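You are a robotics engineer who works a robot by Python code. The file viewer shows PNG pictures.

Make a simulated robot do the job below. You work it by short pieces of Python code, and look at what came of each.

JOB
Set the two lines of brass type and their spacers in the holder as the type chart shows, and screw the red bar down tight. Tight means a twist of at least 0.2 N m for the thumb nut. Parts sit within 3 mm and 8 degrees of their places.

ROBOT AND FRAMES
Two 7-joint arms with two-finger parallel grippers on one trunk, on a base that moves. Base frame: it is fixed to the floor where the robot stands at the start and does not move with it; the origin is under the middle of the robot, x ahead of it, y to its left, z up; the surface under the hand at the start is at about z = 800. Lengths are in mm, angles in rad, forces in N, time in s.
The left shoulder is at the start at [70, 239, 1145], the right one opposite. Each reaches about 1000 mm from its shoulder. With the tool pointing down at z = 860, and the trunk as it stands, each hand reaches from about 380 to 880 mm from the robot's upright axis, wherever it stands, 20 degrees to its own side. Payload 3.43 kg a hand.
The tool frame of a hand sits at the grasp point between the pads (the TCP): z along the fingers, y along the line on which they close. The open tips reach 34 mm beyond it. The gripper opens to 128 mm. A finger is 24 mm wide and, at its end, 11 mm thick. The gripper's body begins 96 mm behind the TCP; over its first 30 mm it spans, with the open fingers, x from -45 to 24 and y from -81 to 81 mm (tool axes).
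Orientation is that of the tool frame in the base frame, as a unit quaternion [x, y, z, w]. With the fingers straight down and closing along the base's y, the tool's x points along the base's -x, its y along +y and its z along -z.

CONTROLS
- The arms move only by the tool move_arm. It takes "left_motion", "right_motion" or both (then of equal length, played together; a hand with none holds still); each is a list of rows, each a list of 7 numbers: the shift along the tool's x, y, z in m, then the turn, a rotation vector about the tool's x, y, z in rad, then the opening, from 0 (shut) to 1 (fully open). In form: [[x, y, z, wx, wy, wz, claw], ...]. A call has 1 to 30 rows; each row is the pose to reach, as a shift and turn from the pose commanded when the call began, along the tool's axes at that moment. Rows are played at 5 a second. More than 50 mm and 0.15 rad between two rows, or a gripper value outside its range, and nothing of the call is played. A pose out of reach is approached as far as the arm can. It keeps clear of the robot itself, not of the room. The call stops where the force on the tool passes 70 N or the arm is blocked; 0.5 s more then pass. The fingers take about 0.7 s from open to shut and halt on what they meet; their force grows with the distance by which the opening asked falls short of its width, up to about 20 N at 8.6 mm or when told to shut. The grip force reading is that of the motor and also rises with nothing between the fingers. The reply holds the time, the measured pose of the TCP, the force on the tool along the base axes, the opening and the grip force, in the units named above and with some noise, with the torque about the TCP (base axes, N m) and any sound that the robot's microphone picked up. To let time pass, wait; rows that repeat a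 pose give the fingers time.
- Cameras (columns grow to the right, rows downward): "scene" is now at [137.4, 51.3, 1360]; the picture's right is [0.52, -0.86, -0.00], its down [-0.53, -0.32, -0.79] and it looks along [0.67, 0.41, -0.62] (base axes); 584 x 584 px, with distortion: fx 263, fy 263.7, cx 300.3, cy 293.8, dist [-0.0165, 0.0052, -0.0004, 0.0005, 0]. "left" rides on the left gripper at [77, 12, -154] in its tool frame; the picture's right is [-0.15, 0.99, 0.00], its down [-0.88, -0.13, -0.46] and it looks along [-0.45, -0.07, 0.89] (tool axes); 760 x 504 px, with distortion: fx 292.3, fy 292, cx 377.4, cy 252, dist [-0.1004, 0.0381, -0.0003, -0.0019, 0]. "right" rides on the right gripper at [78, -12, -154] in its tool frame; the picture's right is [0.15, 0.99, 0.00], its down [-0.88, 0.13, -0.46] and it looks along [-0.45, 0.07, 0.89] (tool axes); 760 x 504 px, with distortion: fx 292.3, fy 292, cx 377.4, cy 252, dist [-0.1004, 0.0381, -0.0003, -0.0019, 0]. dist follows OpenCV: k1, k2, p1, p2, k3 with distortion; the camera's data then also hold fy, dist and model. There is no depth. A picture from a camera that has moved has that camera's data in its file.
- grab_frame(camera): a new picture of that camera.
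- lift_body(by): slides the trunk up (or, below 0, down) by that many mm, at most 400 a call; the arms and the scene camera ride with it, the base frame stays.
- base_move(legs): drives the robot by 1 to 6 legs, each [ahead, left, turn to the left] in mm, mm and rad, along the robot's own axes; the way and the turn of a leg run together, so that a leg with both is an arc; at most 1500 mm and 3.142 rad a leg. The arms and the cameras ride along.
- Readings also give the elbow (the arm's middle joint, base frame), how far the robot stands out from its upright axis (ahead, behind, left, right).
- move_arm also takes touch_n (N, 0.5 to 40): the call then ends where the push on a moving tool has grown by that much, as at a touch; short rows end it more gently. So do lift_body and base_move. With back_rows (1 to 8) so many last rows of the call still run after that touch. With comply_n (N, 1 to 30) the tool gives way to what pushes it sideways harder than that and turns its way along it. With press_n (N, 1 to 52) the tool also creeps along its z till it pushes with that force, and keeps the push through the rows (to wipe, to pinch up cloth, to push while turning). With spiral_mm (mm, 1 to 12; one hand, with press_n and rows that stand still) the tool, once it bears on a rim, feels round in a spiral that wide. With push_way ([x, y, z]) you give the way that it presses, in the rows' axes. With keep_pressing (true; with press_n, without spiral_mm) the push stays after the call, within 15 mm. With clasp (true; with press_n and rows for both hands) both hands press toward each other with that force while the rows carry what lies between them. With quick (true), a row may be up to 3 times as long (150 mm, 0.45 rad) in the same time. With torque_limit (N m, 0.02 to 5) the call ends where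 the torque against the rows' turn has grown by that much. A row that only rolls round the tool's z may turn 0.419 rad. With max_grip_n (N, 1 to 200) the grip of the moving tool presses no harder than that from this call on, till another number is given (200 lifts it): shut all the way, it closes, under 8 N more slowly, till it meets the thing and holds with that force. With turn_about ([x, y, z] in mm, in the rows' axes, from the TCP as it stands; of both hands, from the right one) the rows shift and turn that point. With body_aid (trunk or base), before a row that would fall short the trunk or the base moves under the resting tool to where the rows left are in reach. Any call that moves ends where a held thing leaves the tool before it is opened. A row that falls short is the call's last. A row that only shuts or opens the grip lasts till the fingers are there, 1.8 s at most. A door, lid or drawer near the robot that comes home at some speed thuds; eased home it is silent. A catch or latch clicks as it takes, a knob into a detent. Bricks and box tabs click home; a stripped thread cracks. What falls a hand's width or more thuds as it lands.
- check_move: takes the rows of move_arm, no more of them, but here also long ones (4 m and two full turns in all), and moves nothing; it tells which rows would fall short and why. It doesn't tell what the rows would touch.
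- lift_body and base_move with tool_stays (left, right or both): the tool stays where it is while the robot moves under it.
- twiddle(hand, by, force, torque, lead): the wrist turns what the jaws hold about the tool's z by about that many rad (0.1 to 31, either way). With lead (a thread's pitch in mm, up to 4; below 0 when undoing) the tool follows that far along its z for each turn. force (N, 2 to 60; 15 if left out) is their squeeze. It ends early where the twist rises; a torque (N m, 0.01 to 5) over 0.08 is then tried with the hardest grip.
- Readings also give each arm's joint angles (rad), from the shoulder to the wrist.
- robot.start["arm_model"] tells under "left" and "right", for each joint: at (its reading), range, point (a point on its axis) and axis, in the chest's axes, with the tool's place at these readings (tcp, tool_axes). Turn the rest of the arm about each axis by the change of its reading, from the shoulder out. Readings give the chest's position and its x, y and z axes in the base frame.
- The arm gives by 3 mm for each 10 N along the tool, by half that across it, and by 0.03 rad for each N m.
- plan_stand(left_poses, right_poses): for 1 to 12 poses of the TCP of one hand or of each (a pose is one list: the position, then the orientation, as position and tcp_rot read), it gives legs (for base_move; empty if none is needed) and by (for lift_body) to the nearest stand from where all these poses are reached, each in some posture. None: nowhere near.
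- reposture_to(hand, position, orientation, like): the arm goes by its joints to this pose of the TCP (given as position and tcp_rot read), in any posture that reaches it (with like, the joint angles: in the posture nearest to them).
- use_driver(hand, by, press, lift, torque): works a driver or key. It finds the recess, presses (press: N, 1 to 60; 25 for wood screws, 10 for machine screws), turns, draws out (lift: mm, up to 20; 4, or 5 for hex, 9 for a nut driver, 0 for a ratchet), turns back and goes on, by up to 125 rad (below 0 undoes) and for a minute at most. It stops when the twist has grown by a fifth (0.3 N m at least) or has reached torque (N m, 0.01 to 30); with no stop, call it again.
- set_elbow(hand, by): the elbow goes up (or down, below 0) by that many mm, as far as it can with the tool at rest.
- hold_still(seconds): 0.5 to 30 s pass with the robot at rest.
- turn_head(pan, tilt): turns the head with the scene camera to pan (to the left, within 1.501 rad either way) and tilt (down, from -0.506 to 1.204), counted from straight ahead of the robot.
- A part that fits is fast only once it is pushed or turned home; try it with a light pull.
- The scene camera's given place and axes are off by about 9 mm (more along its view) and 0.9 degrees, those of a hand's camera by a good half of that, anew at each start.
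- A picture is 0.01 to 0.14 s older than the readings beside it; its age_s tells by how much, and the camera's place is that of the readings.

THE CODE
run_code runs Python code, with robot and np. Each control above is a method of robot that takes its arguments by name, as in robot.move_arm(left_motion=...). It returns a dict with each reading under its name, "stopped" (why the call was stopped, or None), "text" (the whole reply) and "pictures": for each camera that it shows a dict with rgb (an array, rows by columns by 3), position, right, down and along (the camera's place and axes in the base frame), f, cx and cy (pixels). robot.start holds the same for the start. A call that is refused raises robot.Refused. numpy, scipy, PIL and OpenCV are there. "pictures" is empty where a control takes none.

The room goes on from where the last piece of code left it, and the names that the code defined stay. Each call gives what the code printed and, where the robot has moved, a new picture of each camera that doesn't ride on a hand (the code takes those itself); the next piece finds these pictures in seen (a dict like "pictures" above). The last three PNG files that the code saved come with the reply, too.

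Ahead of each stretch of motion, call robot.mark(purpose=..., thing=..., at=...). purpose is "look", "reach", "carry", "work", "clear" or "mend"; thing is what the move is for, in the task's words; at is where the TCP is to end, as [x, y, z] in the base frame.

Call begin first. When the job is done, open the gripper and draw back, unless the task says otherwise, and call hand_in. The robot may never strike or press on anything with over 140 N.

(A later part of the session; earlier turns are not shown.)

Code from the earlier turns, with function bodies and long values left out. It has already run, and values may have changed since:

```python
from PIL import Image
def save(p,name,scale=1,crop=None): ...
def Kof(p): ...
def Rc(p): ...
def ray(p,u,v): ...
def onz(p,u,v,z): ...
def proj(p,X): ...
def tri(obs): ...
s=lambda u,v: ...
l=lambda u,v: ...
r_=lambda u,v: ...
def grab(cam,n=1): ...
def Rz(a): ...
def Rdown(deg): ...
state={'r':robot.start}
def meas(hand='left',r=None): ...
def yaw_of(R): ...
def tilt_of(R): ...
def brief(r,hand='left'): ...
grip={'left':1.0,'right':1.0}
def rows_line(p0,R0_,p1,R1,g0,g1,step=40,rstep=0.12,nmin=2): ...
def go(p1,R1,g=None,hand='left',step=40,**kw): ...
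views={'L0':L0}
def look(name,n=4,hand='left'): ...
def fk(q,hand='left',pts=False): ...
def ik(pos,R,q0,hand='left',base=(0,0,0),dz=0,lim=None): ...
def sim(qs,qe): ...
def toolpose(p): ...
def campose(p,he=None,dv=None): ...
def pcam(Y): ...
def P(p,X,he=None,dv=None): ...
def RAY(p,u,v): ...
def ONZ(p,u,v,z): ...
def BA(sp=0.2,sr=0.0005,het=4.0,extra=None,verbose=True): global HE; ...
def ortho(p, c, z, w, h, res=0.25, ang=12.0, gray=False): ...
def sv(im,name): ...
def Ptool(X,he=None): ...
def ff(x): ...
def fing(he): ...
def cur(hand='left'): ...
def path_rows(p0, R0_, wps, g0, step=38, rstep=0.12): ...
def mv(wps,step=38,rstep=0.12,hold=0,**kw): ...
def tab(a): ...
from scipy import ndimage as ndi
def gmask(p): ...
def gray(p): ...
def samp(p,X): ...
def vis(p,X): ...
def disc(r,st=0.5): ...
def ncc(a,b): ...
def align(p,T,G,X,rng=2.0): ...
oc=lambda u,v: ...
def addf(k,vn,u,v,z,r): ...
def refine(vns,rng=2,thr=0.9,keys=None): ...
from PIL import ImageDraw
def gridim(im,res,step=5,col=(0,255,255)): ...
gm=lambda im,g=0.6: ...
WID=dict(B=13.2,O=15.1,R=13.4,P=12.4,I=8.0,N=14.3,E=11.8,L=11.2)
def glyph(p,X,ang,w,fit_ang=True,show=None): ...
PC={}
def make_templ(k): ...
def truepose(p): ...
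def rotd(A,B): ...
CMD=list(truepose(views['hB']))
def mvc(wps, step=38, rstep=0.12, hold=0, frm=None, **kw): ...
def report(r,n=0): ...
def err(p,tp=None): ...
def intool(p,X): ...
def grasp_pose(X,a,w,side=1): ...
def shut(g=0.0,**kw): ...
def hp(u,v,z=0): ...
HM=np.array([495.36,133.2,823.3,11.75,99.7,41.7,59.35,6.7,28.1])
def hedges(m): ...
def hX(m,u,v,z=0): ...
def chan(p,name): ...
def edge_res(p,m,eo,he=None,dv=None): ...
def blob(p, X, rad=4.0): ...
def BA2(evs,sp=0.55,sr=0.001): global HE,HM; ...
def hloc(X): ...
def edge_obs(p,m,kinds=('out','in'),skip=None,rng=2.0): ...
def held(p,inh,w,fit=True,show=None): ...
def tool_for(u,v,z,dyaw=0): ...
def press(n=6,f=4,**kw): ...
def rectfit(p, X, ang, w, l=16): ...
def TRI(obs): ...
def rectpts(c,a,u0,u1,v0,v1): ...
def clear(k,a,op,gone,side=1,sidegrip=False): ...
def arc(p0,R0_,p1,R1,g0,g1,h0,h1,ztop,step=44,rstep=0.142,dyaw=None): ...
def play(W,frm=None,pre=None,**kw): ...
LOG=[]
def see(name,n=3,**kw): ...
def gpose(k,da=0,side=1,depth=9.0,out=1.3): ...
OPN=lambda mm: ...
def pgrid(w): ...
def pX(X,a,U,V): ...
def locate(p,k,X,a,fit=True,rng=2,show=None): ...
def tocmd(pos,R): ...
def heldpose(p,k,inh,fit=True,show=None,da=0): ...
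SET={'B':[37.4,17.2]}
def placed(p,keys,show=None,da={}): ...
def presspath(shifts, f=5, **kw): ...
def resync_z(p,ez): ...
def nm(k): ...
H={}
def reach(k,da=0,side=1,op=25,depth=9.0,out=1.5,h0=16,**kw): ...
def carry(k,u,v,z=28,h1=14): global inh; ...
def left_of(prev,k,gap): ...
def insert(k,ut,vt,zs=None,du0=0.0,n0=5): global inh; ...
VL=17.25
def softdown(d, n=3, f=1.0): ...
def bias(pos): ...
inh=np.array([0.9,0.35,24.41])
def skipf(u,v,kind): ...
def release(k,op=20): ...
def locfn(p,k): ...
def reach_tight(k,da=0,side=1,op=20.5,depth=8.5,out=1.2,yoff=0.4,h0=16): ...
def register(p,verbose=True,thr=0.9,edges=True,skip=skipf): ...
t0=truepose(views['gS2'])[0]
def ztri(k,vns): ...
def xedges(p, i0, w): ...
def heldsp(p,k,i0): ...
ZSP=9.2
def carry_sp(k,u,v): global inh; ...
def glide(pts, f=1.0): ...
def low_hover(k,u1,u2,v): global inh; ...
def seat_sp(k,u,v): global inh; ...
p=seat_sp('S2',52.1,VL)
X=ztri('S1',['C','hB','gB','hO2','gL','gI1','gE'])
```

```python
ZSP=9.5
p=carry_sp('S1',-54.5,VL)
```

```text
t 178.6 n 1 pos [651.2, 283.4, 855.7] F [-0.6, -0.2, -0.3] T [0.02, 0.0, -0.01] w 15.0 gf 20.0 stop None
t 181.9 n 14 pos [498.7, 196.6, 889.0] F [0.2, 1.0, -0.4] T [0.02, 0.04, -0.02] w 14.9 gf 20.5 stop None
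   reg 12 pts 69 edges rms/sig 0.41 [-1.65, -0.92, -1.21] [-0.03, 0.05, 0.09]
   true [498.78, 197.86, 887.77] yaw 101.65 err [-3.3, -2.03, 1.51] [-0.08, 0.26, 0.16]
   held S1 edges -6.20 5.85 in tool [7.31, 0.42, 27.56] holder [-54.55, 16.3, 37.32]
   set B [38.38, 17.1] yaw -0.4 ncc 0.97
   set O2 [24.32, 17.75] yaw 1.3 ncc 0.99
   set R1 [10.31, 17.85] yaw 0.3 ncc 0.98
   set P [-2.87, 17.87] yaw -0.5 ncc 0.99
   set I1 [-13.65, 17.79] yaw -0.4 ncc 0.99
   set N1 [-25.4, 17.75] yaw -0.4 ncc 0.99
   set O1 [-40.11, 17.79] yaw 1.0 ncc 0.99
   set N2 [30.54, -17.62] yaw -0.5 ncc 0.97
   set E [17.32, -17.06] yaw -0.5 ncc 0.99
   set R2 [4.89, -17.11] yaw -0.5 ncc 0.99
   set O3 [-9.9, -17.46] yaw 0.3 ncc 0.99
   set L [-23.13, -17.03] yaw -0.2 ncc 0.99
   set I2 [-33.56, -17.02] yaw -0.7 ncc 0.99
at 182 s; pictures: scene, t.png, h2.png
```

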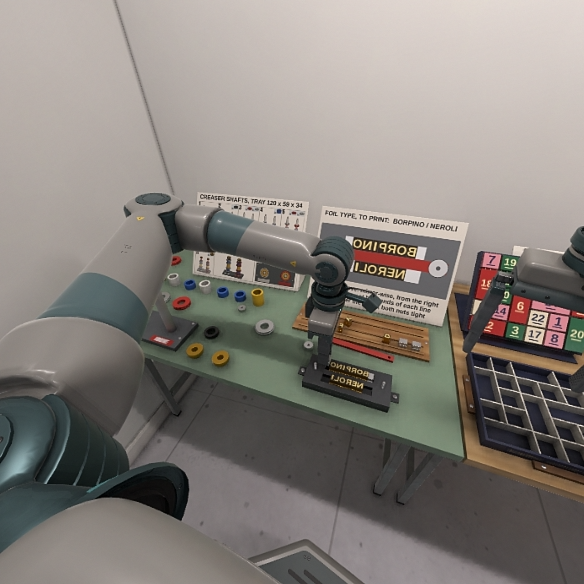

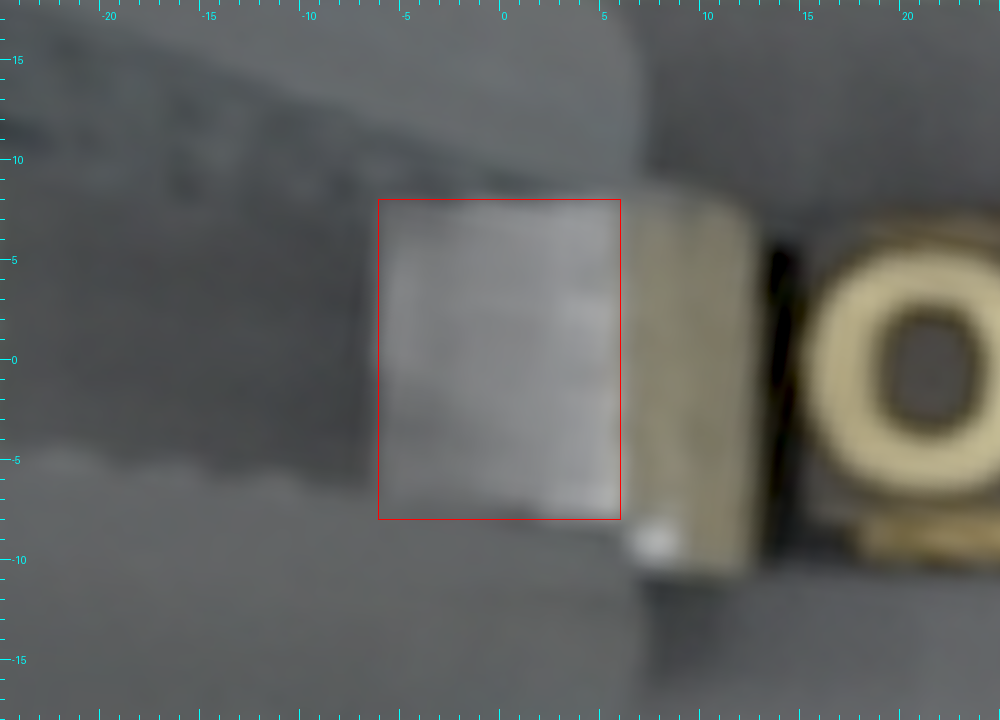

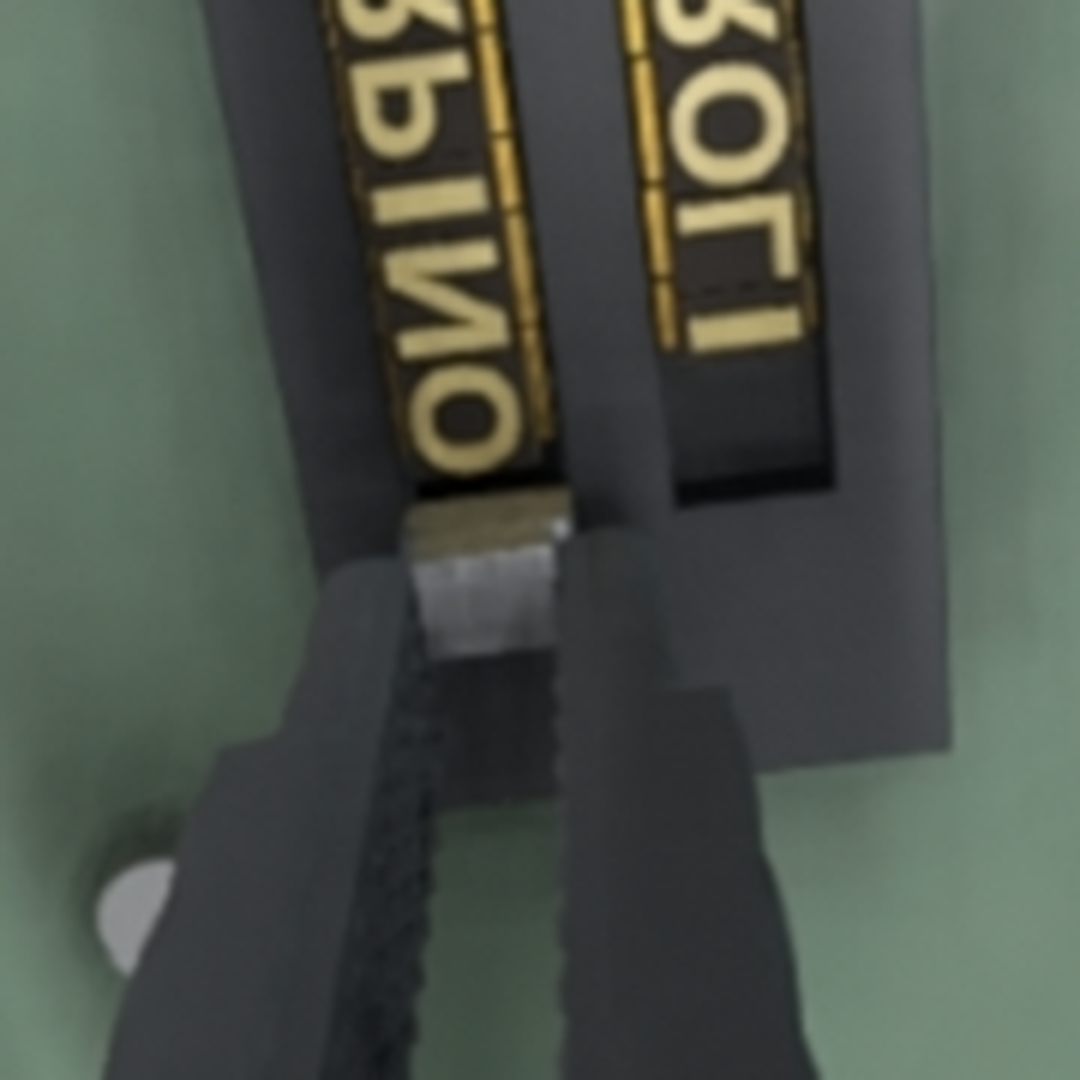

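```python
def low_hover(k,u1,u2,v):
    global inh
    a=H['at']; dz=(20.5+2.5)-a[2]+2.6; dv=v-a[1]; du=u2-u1; b=u1-a[0]
    glide([(b,dv,-0.5),(b,dv,dz*0.5),(b,dv,dz),(b+du/3,dv,dz),(b+2*du/3,dv,dz),(b+du,dv,dz)])
    p=look('l'+k,3); register(p); CMD[0][2]=truepose(p)[0][2]-H['ez']; err(p); inh,X=heldsp(p,k,inh); H['at']=hloc(X)
    placed(p,[j for j in SET if j[0] not in 'SW']); save(p,'h2.png',6,(290,130,470,310)); return p
p=low_hover('S1',-54.9,-52.2,VL)
```

```text
t 183.4 n 6 pos [499.8, 194.6, 873.2] F [-0.3, 1.0, 0.7] T [0.05, 0.01, 0.0] w 14.9 gf 20.4 stop None
   reg 10 pts 67 edges rms/sig 0.45 [-0.8, -0.75, -0.2] [0.01, 0.03, 0.08]
   true [499.77, 196.69, 873.71] yaw 101.74 err [-3.71, -1.09, 1.51] [-0.01, 0.22, 0.24]
   held S1 edges -6.10 6.05 in tool [7.28, 0.42, 27.56] holder [-53.25, 17.08, 23.25]
   set B [38.86, 17.14] yaw -0.4 ncc 0.96
   set O2 [24.82, 17.79] yaw 0.6 ncc 0.99
   set R1 [10.78, 17.86] yaw 0.4 ncc 0.99
   set P [-2.41, 17.83] yaw 0.3 ncc 0.99
   set I1 [-13.16, 17.75] yaw -0.0 ncc 0.99
   set N1 [-24.91, 17.62] yaw -0.2 ncc 0.99
   set O1 [-39.6, 17.63] yaw 0.5 ncc 0.98
   set N2 [30.58, -17.7] yaw -0.4 ncc 0.97
   set E [17.37, -17.07] yaw -0.2 ncc 1.00
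   set R2 [4.92, -17.15] yaw -0.5 ncc 0.99
   set O3 [-9.86, -17.47] yaw 1.9 ncc 0.99
   set L [-23.1, -17.07] yaw -0.1 ncc 0.99
   set I2 [-33.51, -17.03] yaw -0.4 ncc 0.99
at 183 s; pictures: scene, t.png, h2.png
```

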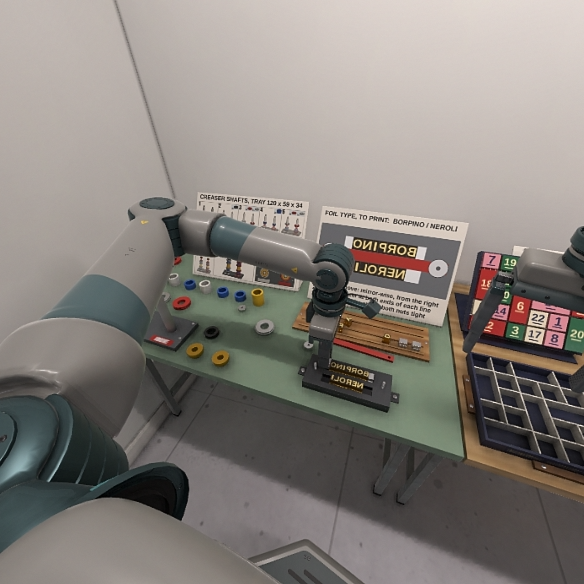

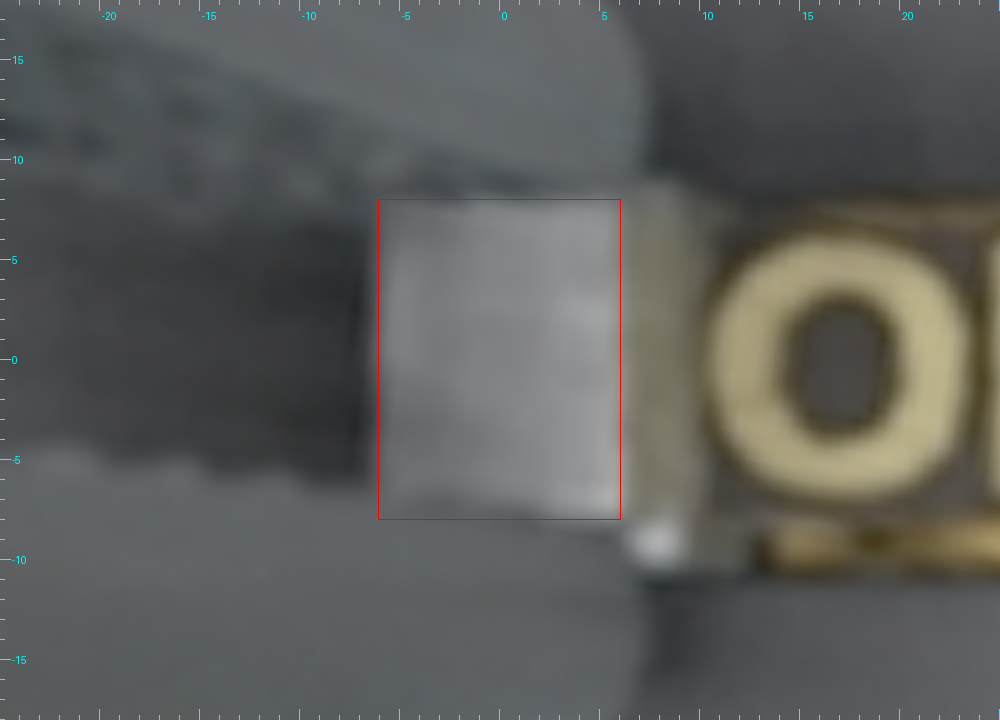

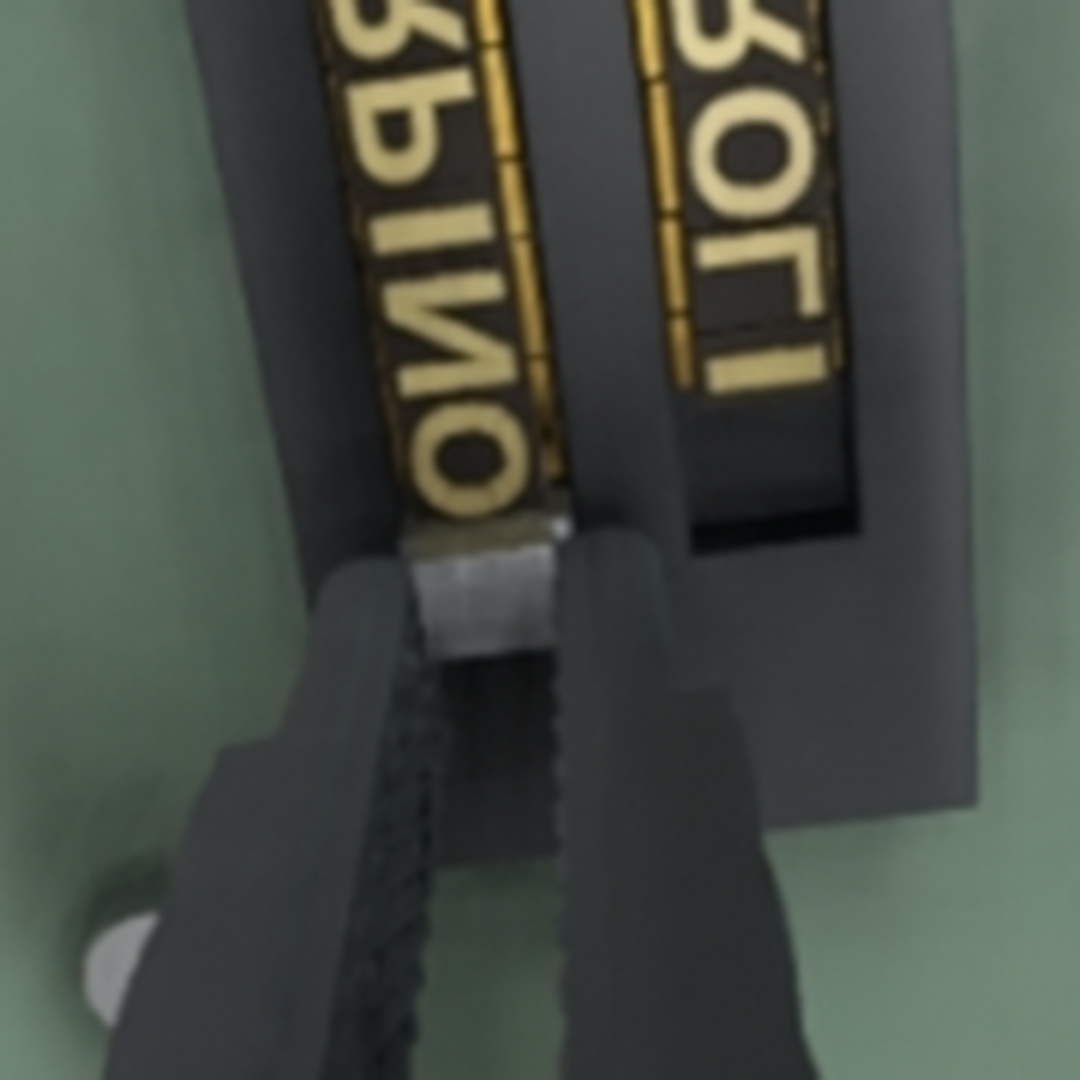

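```python
p=seat_sp('S1',-52.1,17.35)
release('S1')
X=ztri('W2',['C','gO3','hO3','gO1','pB','gS2']); print(X); PC['W2']=(X,PC['W2'][1])
X=ztri('W1',['C','gO3','hO3','gO1','pB','gS2']); print(X); PC['W1']=(X,PC['W1'][1])
```

```text
t 185.7 n 11 pos [500.6, 193.9, 859.3] F [-0.2, 1.5, 6.1] T [0.08, 0.09, 0.02] w 14.9 gf 20.0 stop None
   reg 10 pts 63 edges rms/sig 0.42 [-0.89, 0.31, -1.75] [-0.0, 0.11, 0.04]
   true [500.6, 194.89, 859.67] yaw 101.73 err [-3.38, -1.82, 3.49] [0.06, 0.2, 0.23]
   held S1 edges -6.15 6.40 in tool [7.41, 0.42, 27.56] holder [-51.24, 17.54, 9.21]
   set B [40.64, 17.15] yaw -0.3 ncc 0.95
   set O2 [26.66, 17.81] yaw -0.6 ncc 0.99
   set R1 [12.64, 17.83] yaw 0.2 ncc 0.99
   set P [-0.53, 17.84] yaw 0.0 ncc 0.98
   set I1 [-11.33, 17.73] yaw -0.1 ncc 0.99
   set N1 [-23.06, 17.68] yaw 0.0 ncc 0.99
   set N2 [30.68, -17.71] yaw -0.3 ncc 0.97
   set E [17.46, -17.07] yaw -0.6 ncc 0.99
   set R2 [5.02, -17.18] yaw -0.5 ncc 0.99
   set O3 [-9.75, -17.47] yaw 1.0 ncc 0.99
   set L [-23.02, -17.04] yaw -0.3 ncc 0.99
   set I2 [-33.4, -17.03] yaw -0.0 ncc 0.99
t 187.2 n 1 pos [500.8, 193.6, 859.4] F [0.3, -0.5, 0.4] T [0.02, -0.01, -0.01] w 19.8 gf 0.0 stop None
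C [680.   16.  828.4] [13.43, 20.54, 16.83]
gO3 [680.4  15.9 828.4] [11.8, 20.43, 15.84]
hO3 [680.4  15.8 828.4] [11.52, 20.47, 15.84]
gO1 [680.5  15.9 828.4] [11.86, 20.34, 15.77]
pB [680.1  15.8 828.4] [11.79, 20.43, 16.22]
gS2 [680.5  15.7 828.4] [11.73, 20.41, 15.95]
[680.4  15.8 828. ]
C [673.1  49.1 828.3] [13.44, 20.67, 17.03]
gO3 [673.7  49.  828.3] [11.72, 20.53, 15.87]
hO3 [673.6  48.9 828.3] [11.88, 20.49, 15.84]
gO1 [673.7  49.1 828.3] [11.38, 20.43, 15.87]
pB [673.3  48.9 828.3] [11.62, 20.58, 16.33]
gS2 [673.7  49.  828.3] [11.63, 20.5, 15.99]
[673.6  49.  828. ]
at 187 s; pictures: scene, t.png, q.png
```

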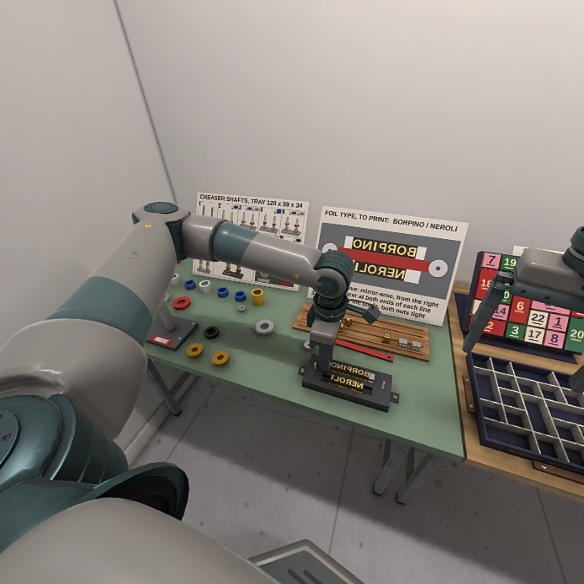

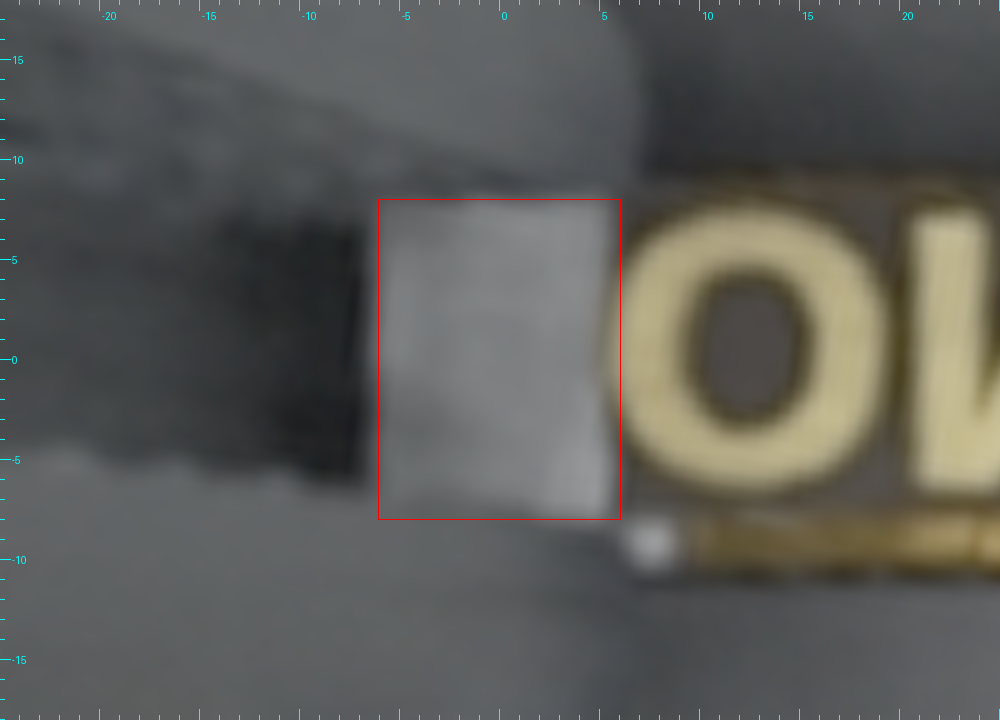

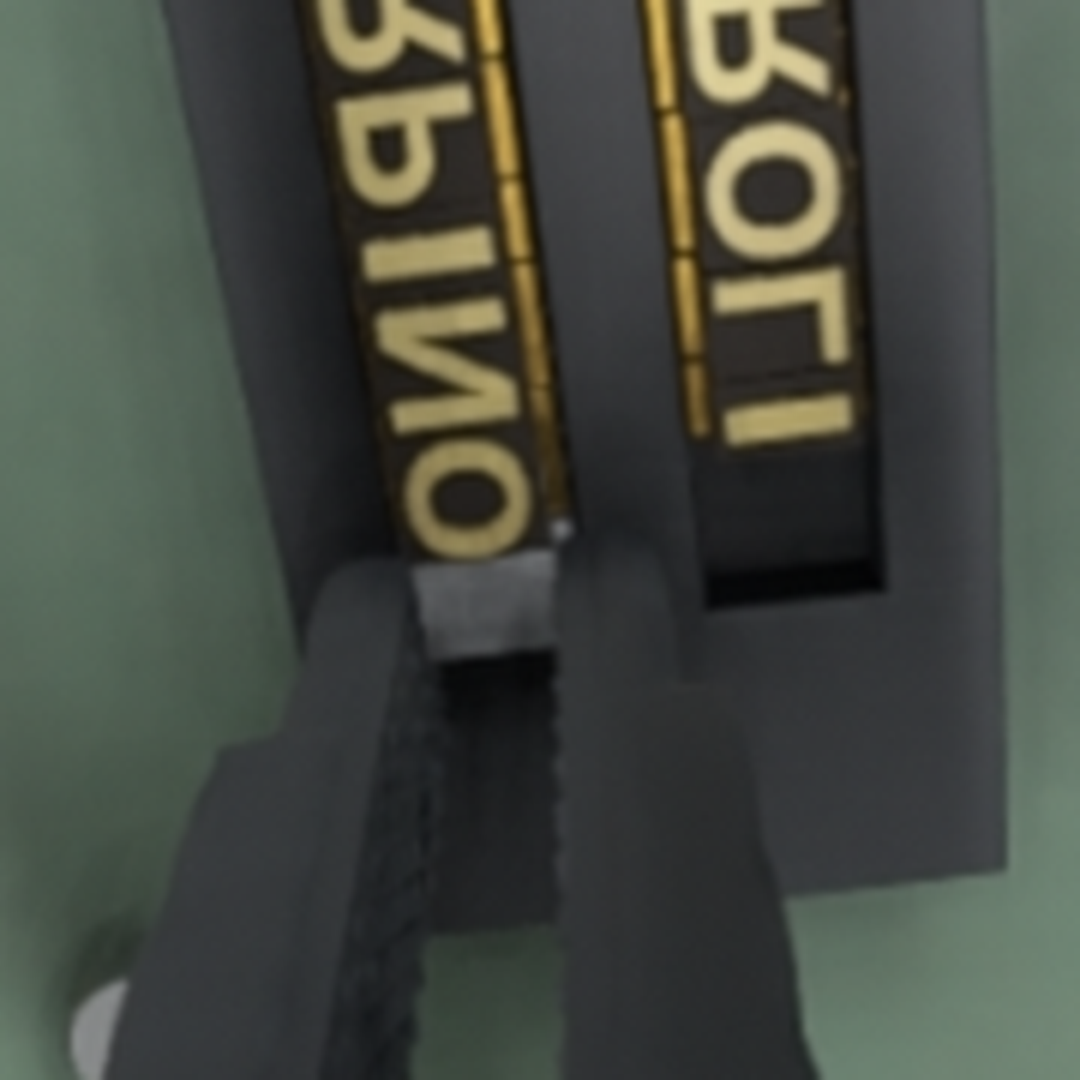

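```python
SET['O1'][0]+=1.85
reach_tight('W2',0,-1,op=24,depth=6.5,out=1.2,h0=26)
p=carry_sp('W2',49.5,-VL)
```

```text
t 189.8 n 11 pos [680.5, 9.4, 868.1] F [0.7, 0.1, -0.3] T [0.02, -0.02, -0.04] w 24.0 gf 0.1 stop None
   reg 5 pts 0 edges rms/sig 0.25 [-1.02, -0.43, -0.43] [-0.01, 0.01, 0.01]
   true [681.54, 11.5, 866.22] yaw 101.64 err [-2.09, -3.39, 0.12] [0.27, 0.11, 0.09]
   hover [-4.5, 0.05, 38.18] ncc 1.00
t 190.9 n 3 pos [680.3, 11.5, 856.5] F [0.2, -0.1, -0.3] T [-0.03, 0.01, 0.0] w 24.0 gf 0.1 stop None
   reg 4 pts 0 edges rms/sig 0.21 [-0.81, 0.11, -0.1] [-0.0, 0.0, 0.01]
   true [681.03, 12.92, 855.53] yaw 101.70 err [-2.65, -3.58, 0.12] [0.19, 0.01, 0.15]
   piece W2 moved [0.22, -0.01, 0.0] ncc 1.00 in tool [-2.89, -0.05, 27.49] stick-out 1.14
t 191.4 n 1 pos [680.8, 11.8, 856.4] F [0.1, 0.2, 0.5] T [0.03, -0.03, 0.0] w 15.1 gf 20.0 stop None
t 194.0 n 10 pos [487.4, 76.5, 885.9] F [0.6, 0.1, 1.0] T [-0.01, 0.01, 0.0] w 15.1 gf 20.2 stop None
   reg 12 pts 23 edges rms/sig 0.85 [1.01, -0.35, -0.29] [-0.01, 0.01, 0.01]
   true [488.15, 77.77, 886.36] yaw 101.70 err [-3.11, -3.9, -0.34] [0.2, 0.09, 0.19]
   held W2 edges -10.10 10.20 in tool [-2.84, 0.42, 27.49] holder [50.65, -18.25, 35.96]
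at 194 s; pictures: scene, g.png, t.png, h2.png
```

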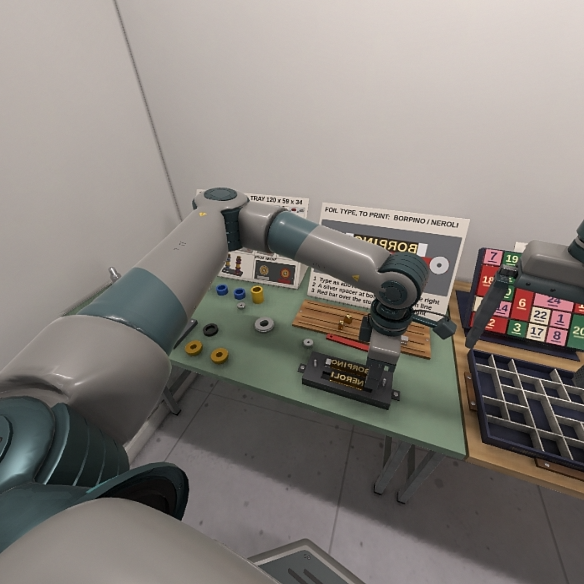

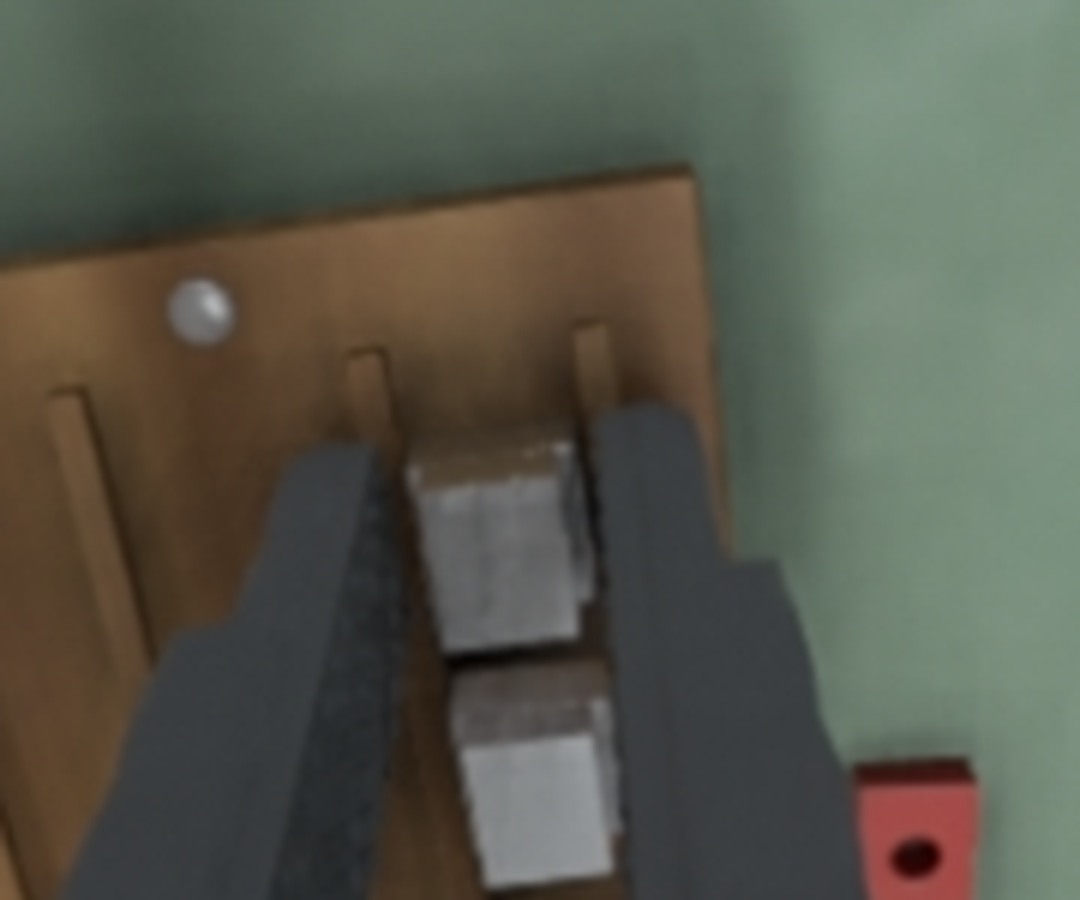

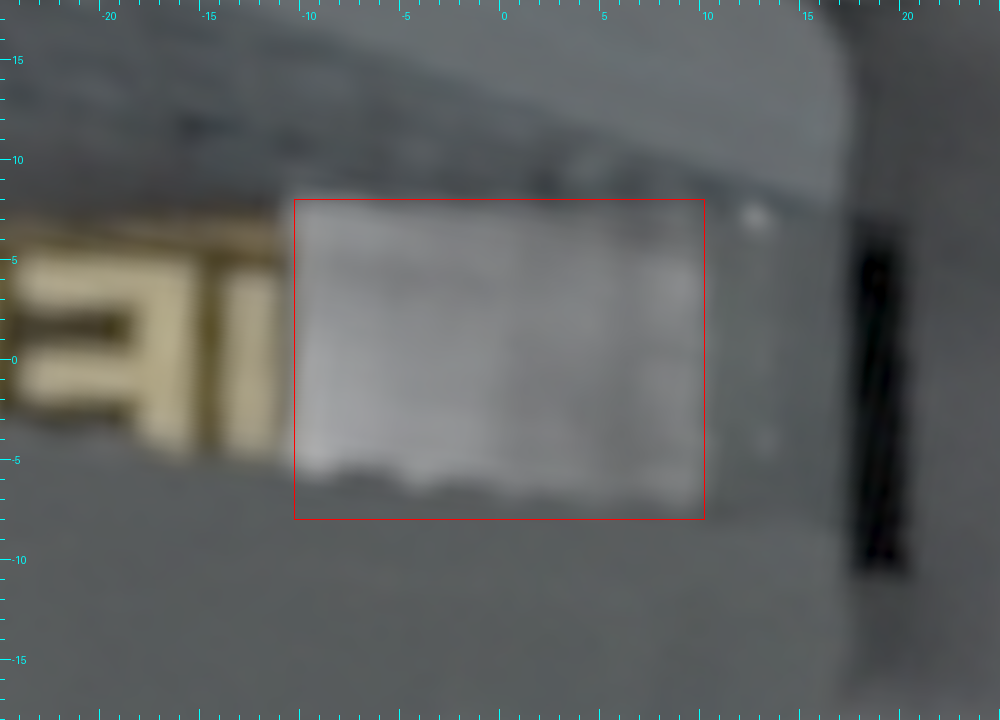

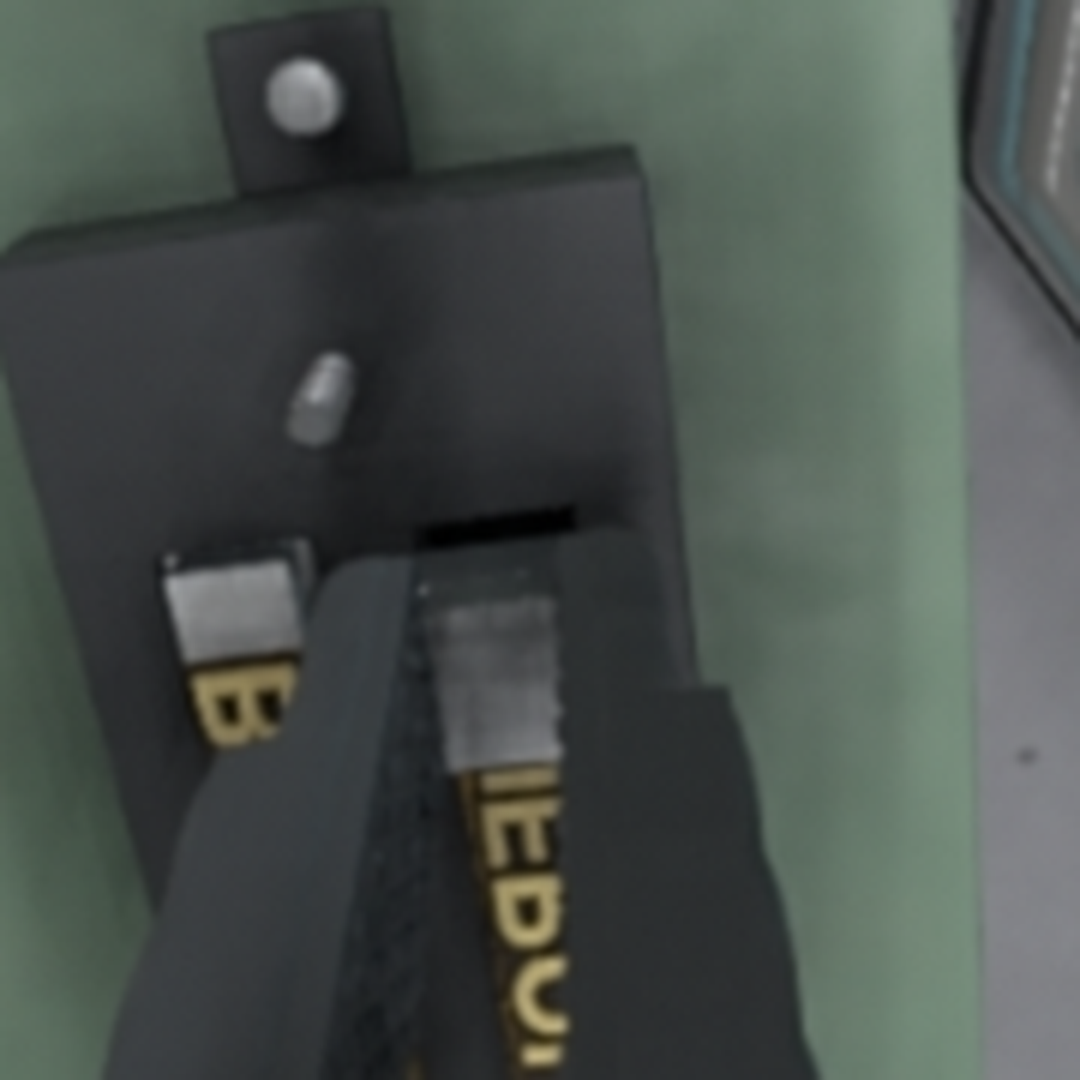

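```python
p=low_hover('W2',49.8,48.2,-VL)
if abs(H['at'][0]-48.2)<1.5 and abs(H['at'][1]+VL)<1.5 and H['at'][2]>21.8:
    p=seat_sp('W2',48.2,-VL)
```

```text
t 195.7 n 6 pos [487.7, 79.2, 874.7] F [-0.6, -1.2, -0.6] T [0.02, 0.0, -0.01] w 15.1 gf 20.0 stop None
   reg 10 pts 24 edges rms/sig 0.77 [-1.22, -0.19, 0.31] [0.01, 0.01, 0.04]
   true [488.21, 80.09, 873.87] yaw 101.68 err [-3.52, -4.19, -0.34] [0.17, 0.08, 0.17]
   held W2 edges -10.35 10.20 in tool [-2.91, 0.42, 27.49] holder [48.34, -17.71, 23.47]
t 198.0 n 11 pos [488.6, 79.3, 860.3] F [1.8, -0.1, 7.1] T [-0.02, 0.07, -0.01] w 15.0 gf 19.8 stop None
   reg 8 pts 21 edges rms/sig 0.46 [-0.5, 0.79, 0.05] [0.02, 0.01, -0.12]
   true [488.84, 80.42, 859.54] yaw 101.67 err [-3.32, -4.08, 1.94] [-0.02, -0.01, 0.17]
   held W2 edges -10.40 10.30 in tool [-2.96, 0.42, 27.49] holder [48.18, -17.01, 9.13]
at 198 s; pictures: scene, h2.png, t.png, q.png
```

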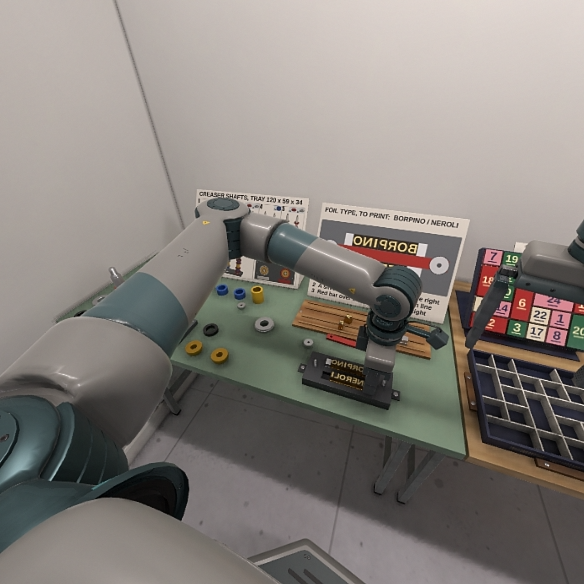

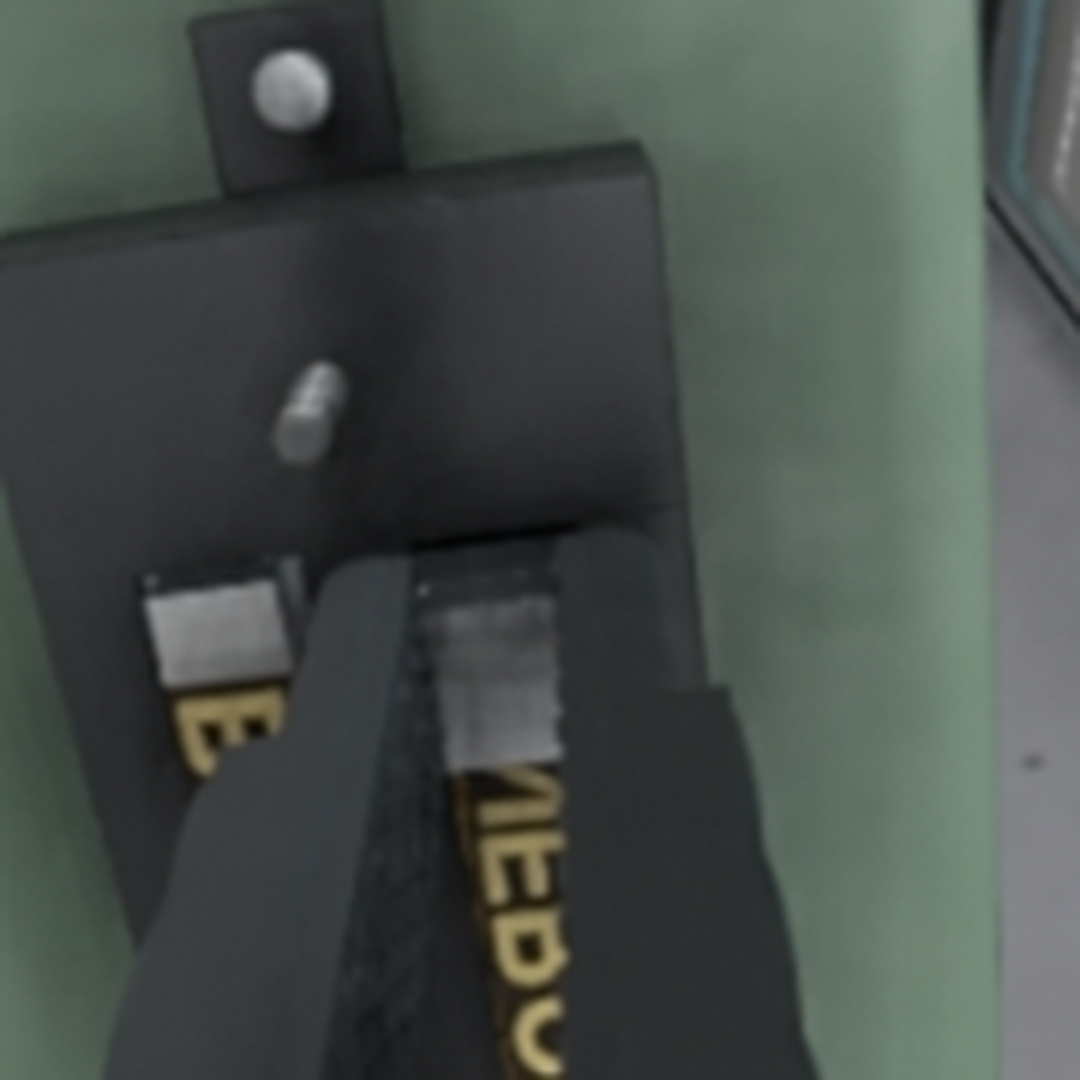

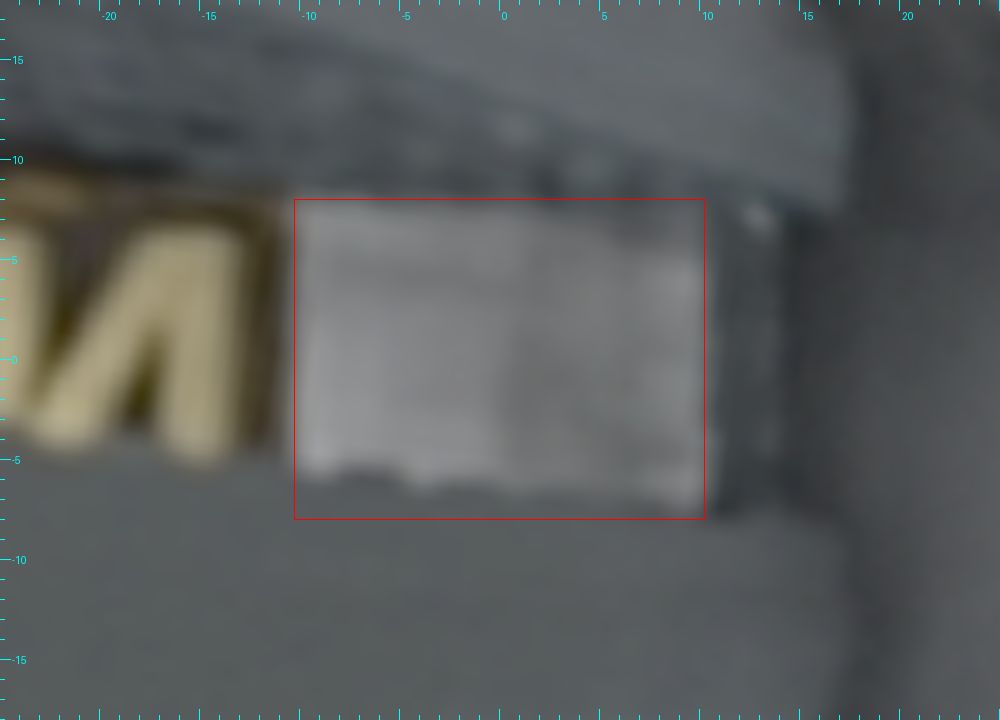

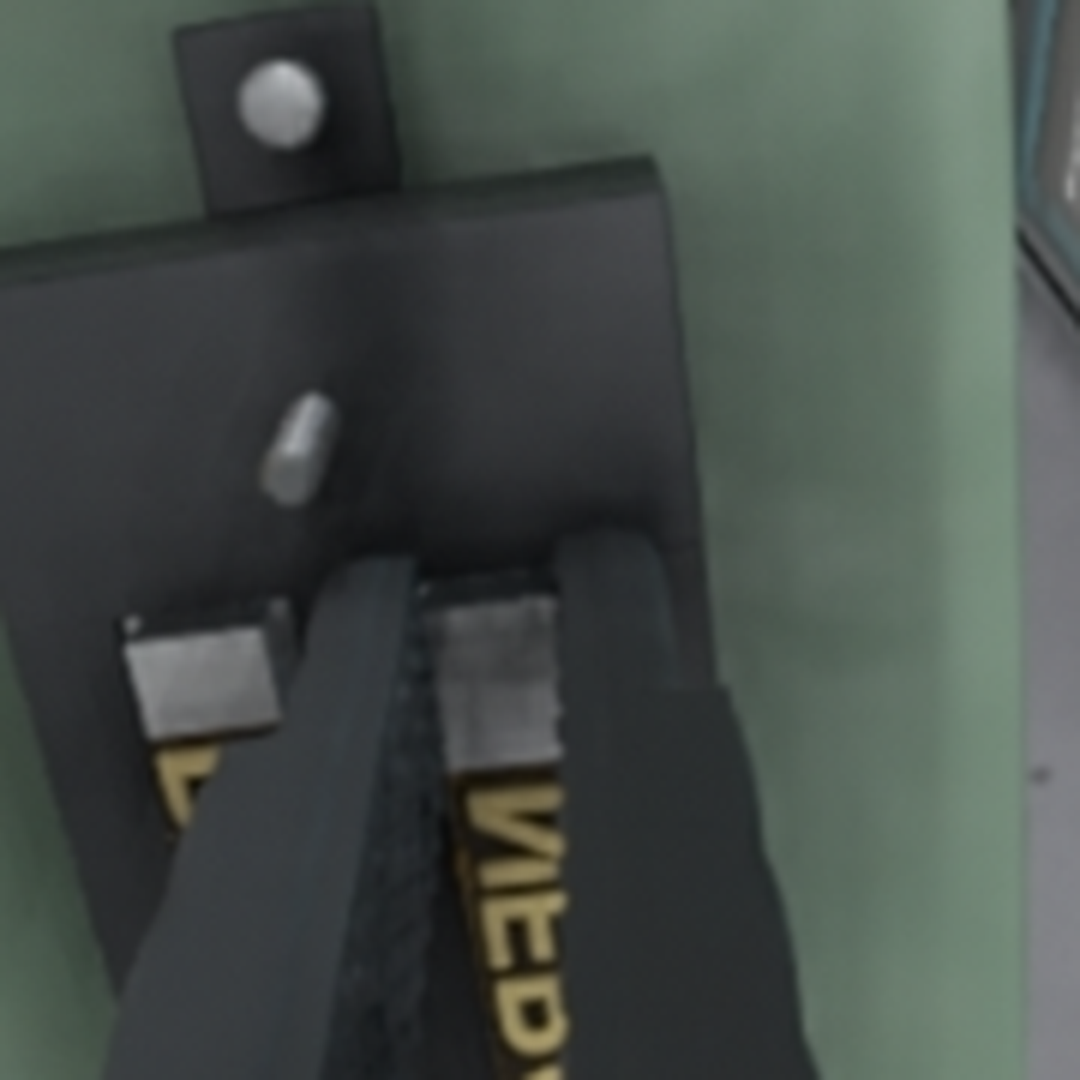

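```python
release('W2')
reach_tight('W1',0,1,op=24,depth=6.5,out=1.2,h0=26)
p=carry_sp('W1',-50,-VL)
```

```text
t 199.4 n 1 pos [488.8, 79.6, 860.6] F [-0.2, 0.5, -0.1] T [0.0, 0.01, -0.01] w 20.1 gf 0.1 stop None
t 201.6 n 9 pos [672.3, 50.3, 869.1] F [0.3, 0.6, -0.7] T [0.04, -0.03, 0.01] w 23.1 gf 0.0 stop None
   reg 8 pts 0 edges rms/sig 0.23 [0.47, -0.53, -0.38] [-0.01, 0.01, -0.02]
   true [672.62, 50.42, 867.49] yaw 101.65 err [-2.9, -4.57, 0.41] [0.21, 0.27, 0.09]
   hover [1.74, -0.7, 39.46] ncc 1.00
t 202.7 n 3 pos [673.1, 50.6, 855.5] F [0.4, 0.4, 0.5] T [-0.01, 0.0, -0.02] w 23.1 gf 0.1 stop None
   reg 7 pts 0 edges rms/sig 0.15 [-0.68, -0.72, -0.96] [-0.01, 0.01, -0.0]
   true [673.62, 51.88, 854.88] yaw 101.67 err [-2.71, -4.53, 0.41] [0.2, 0.1, 0.12]
   piece W1 moved [0.12, 0.01, 0.0] ncc 1.00 in tool [2.83, 0.56, 26.85] stick-out 1.08
t 203.2 n 1 pos [673.5, 51.0, 856.0] F [-0.1, 0.3, 1.1] T [0.02, -0.02, -0.02] w 14.9 gf 20.3 stop None
t 205.9 n 11 pos [466.8, 179.8, 889.4] F [-0.7, -0.4, -1.3] T [-0.01, -0.02, 0.01] w 15.0 gf 19.6 stop None
   reg 13 pts 62 edges rms/sig 0.40 [0.82, 0.24, -0.12] [0.02, 0.01, -0.01]
   true [467.16, 181.6, 888.95] yaw 101.63 err [-3.15, -4.13, 2.52] [0.18, 0.26, 0.13]
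   held W1 edges -9.95 10.55 in tool [3.13, 0.42, 26.85] holder [-49.31, -17.93, 39.18]
   set B [40.6, 17.16] yaw -0.3 ncc 0.98
   set O2 [26.53, 17.75] yaw -0.2 ncc 0.99
   set R1 [12.48, 17.82] yaw 0.3 ncc 0.99
   set P [-0.71, 17.85] yaw -0.4 ncc 0.99
   set I1 [-11.52, 17.78] yaw -0.2 ncc 0.99
   set N1 [-23.26, 17.69] yaw 0.2 ncc 0.98
   set O1 [-37.91, 17.77] yaw 1.3 ncc 0.95
   set N2 [30.05, -17.56] yaw 0.2 ncc 0.98
   set E [16.81, -17.08] yaw 0.3 ncc 0.99
   set R2 [4.36, -17.22] yaw 0.3 ncc 0.99
   set O3 [-10.37, -17.55] yaw -2.5 ncc 0.99
   set L [-23.53, -17.07] yaw -0.6 ncc 0.99
   set I2 [-33.68, -16.99] yaw -0.7 ncc 0.99
at 206 s; pictures: scene, g.png, t.png, h2.png
```

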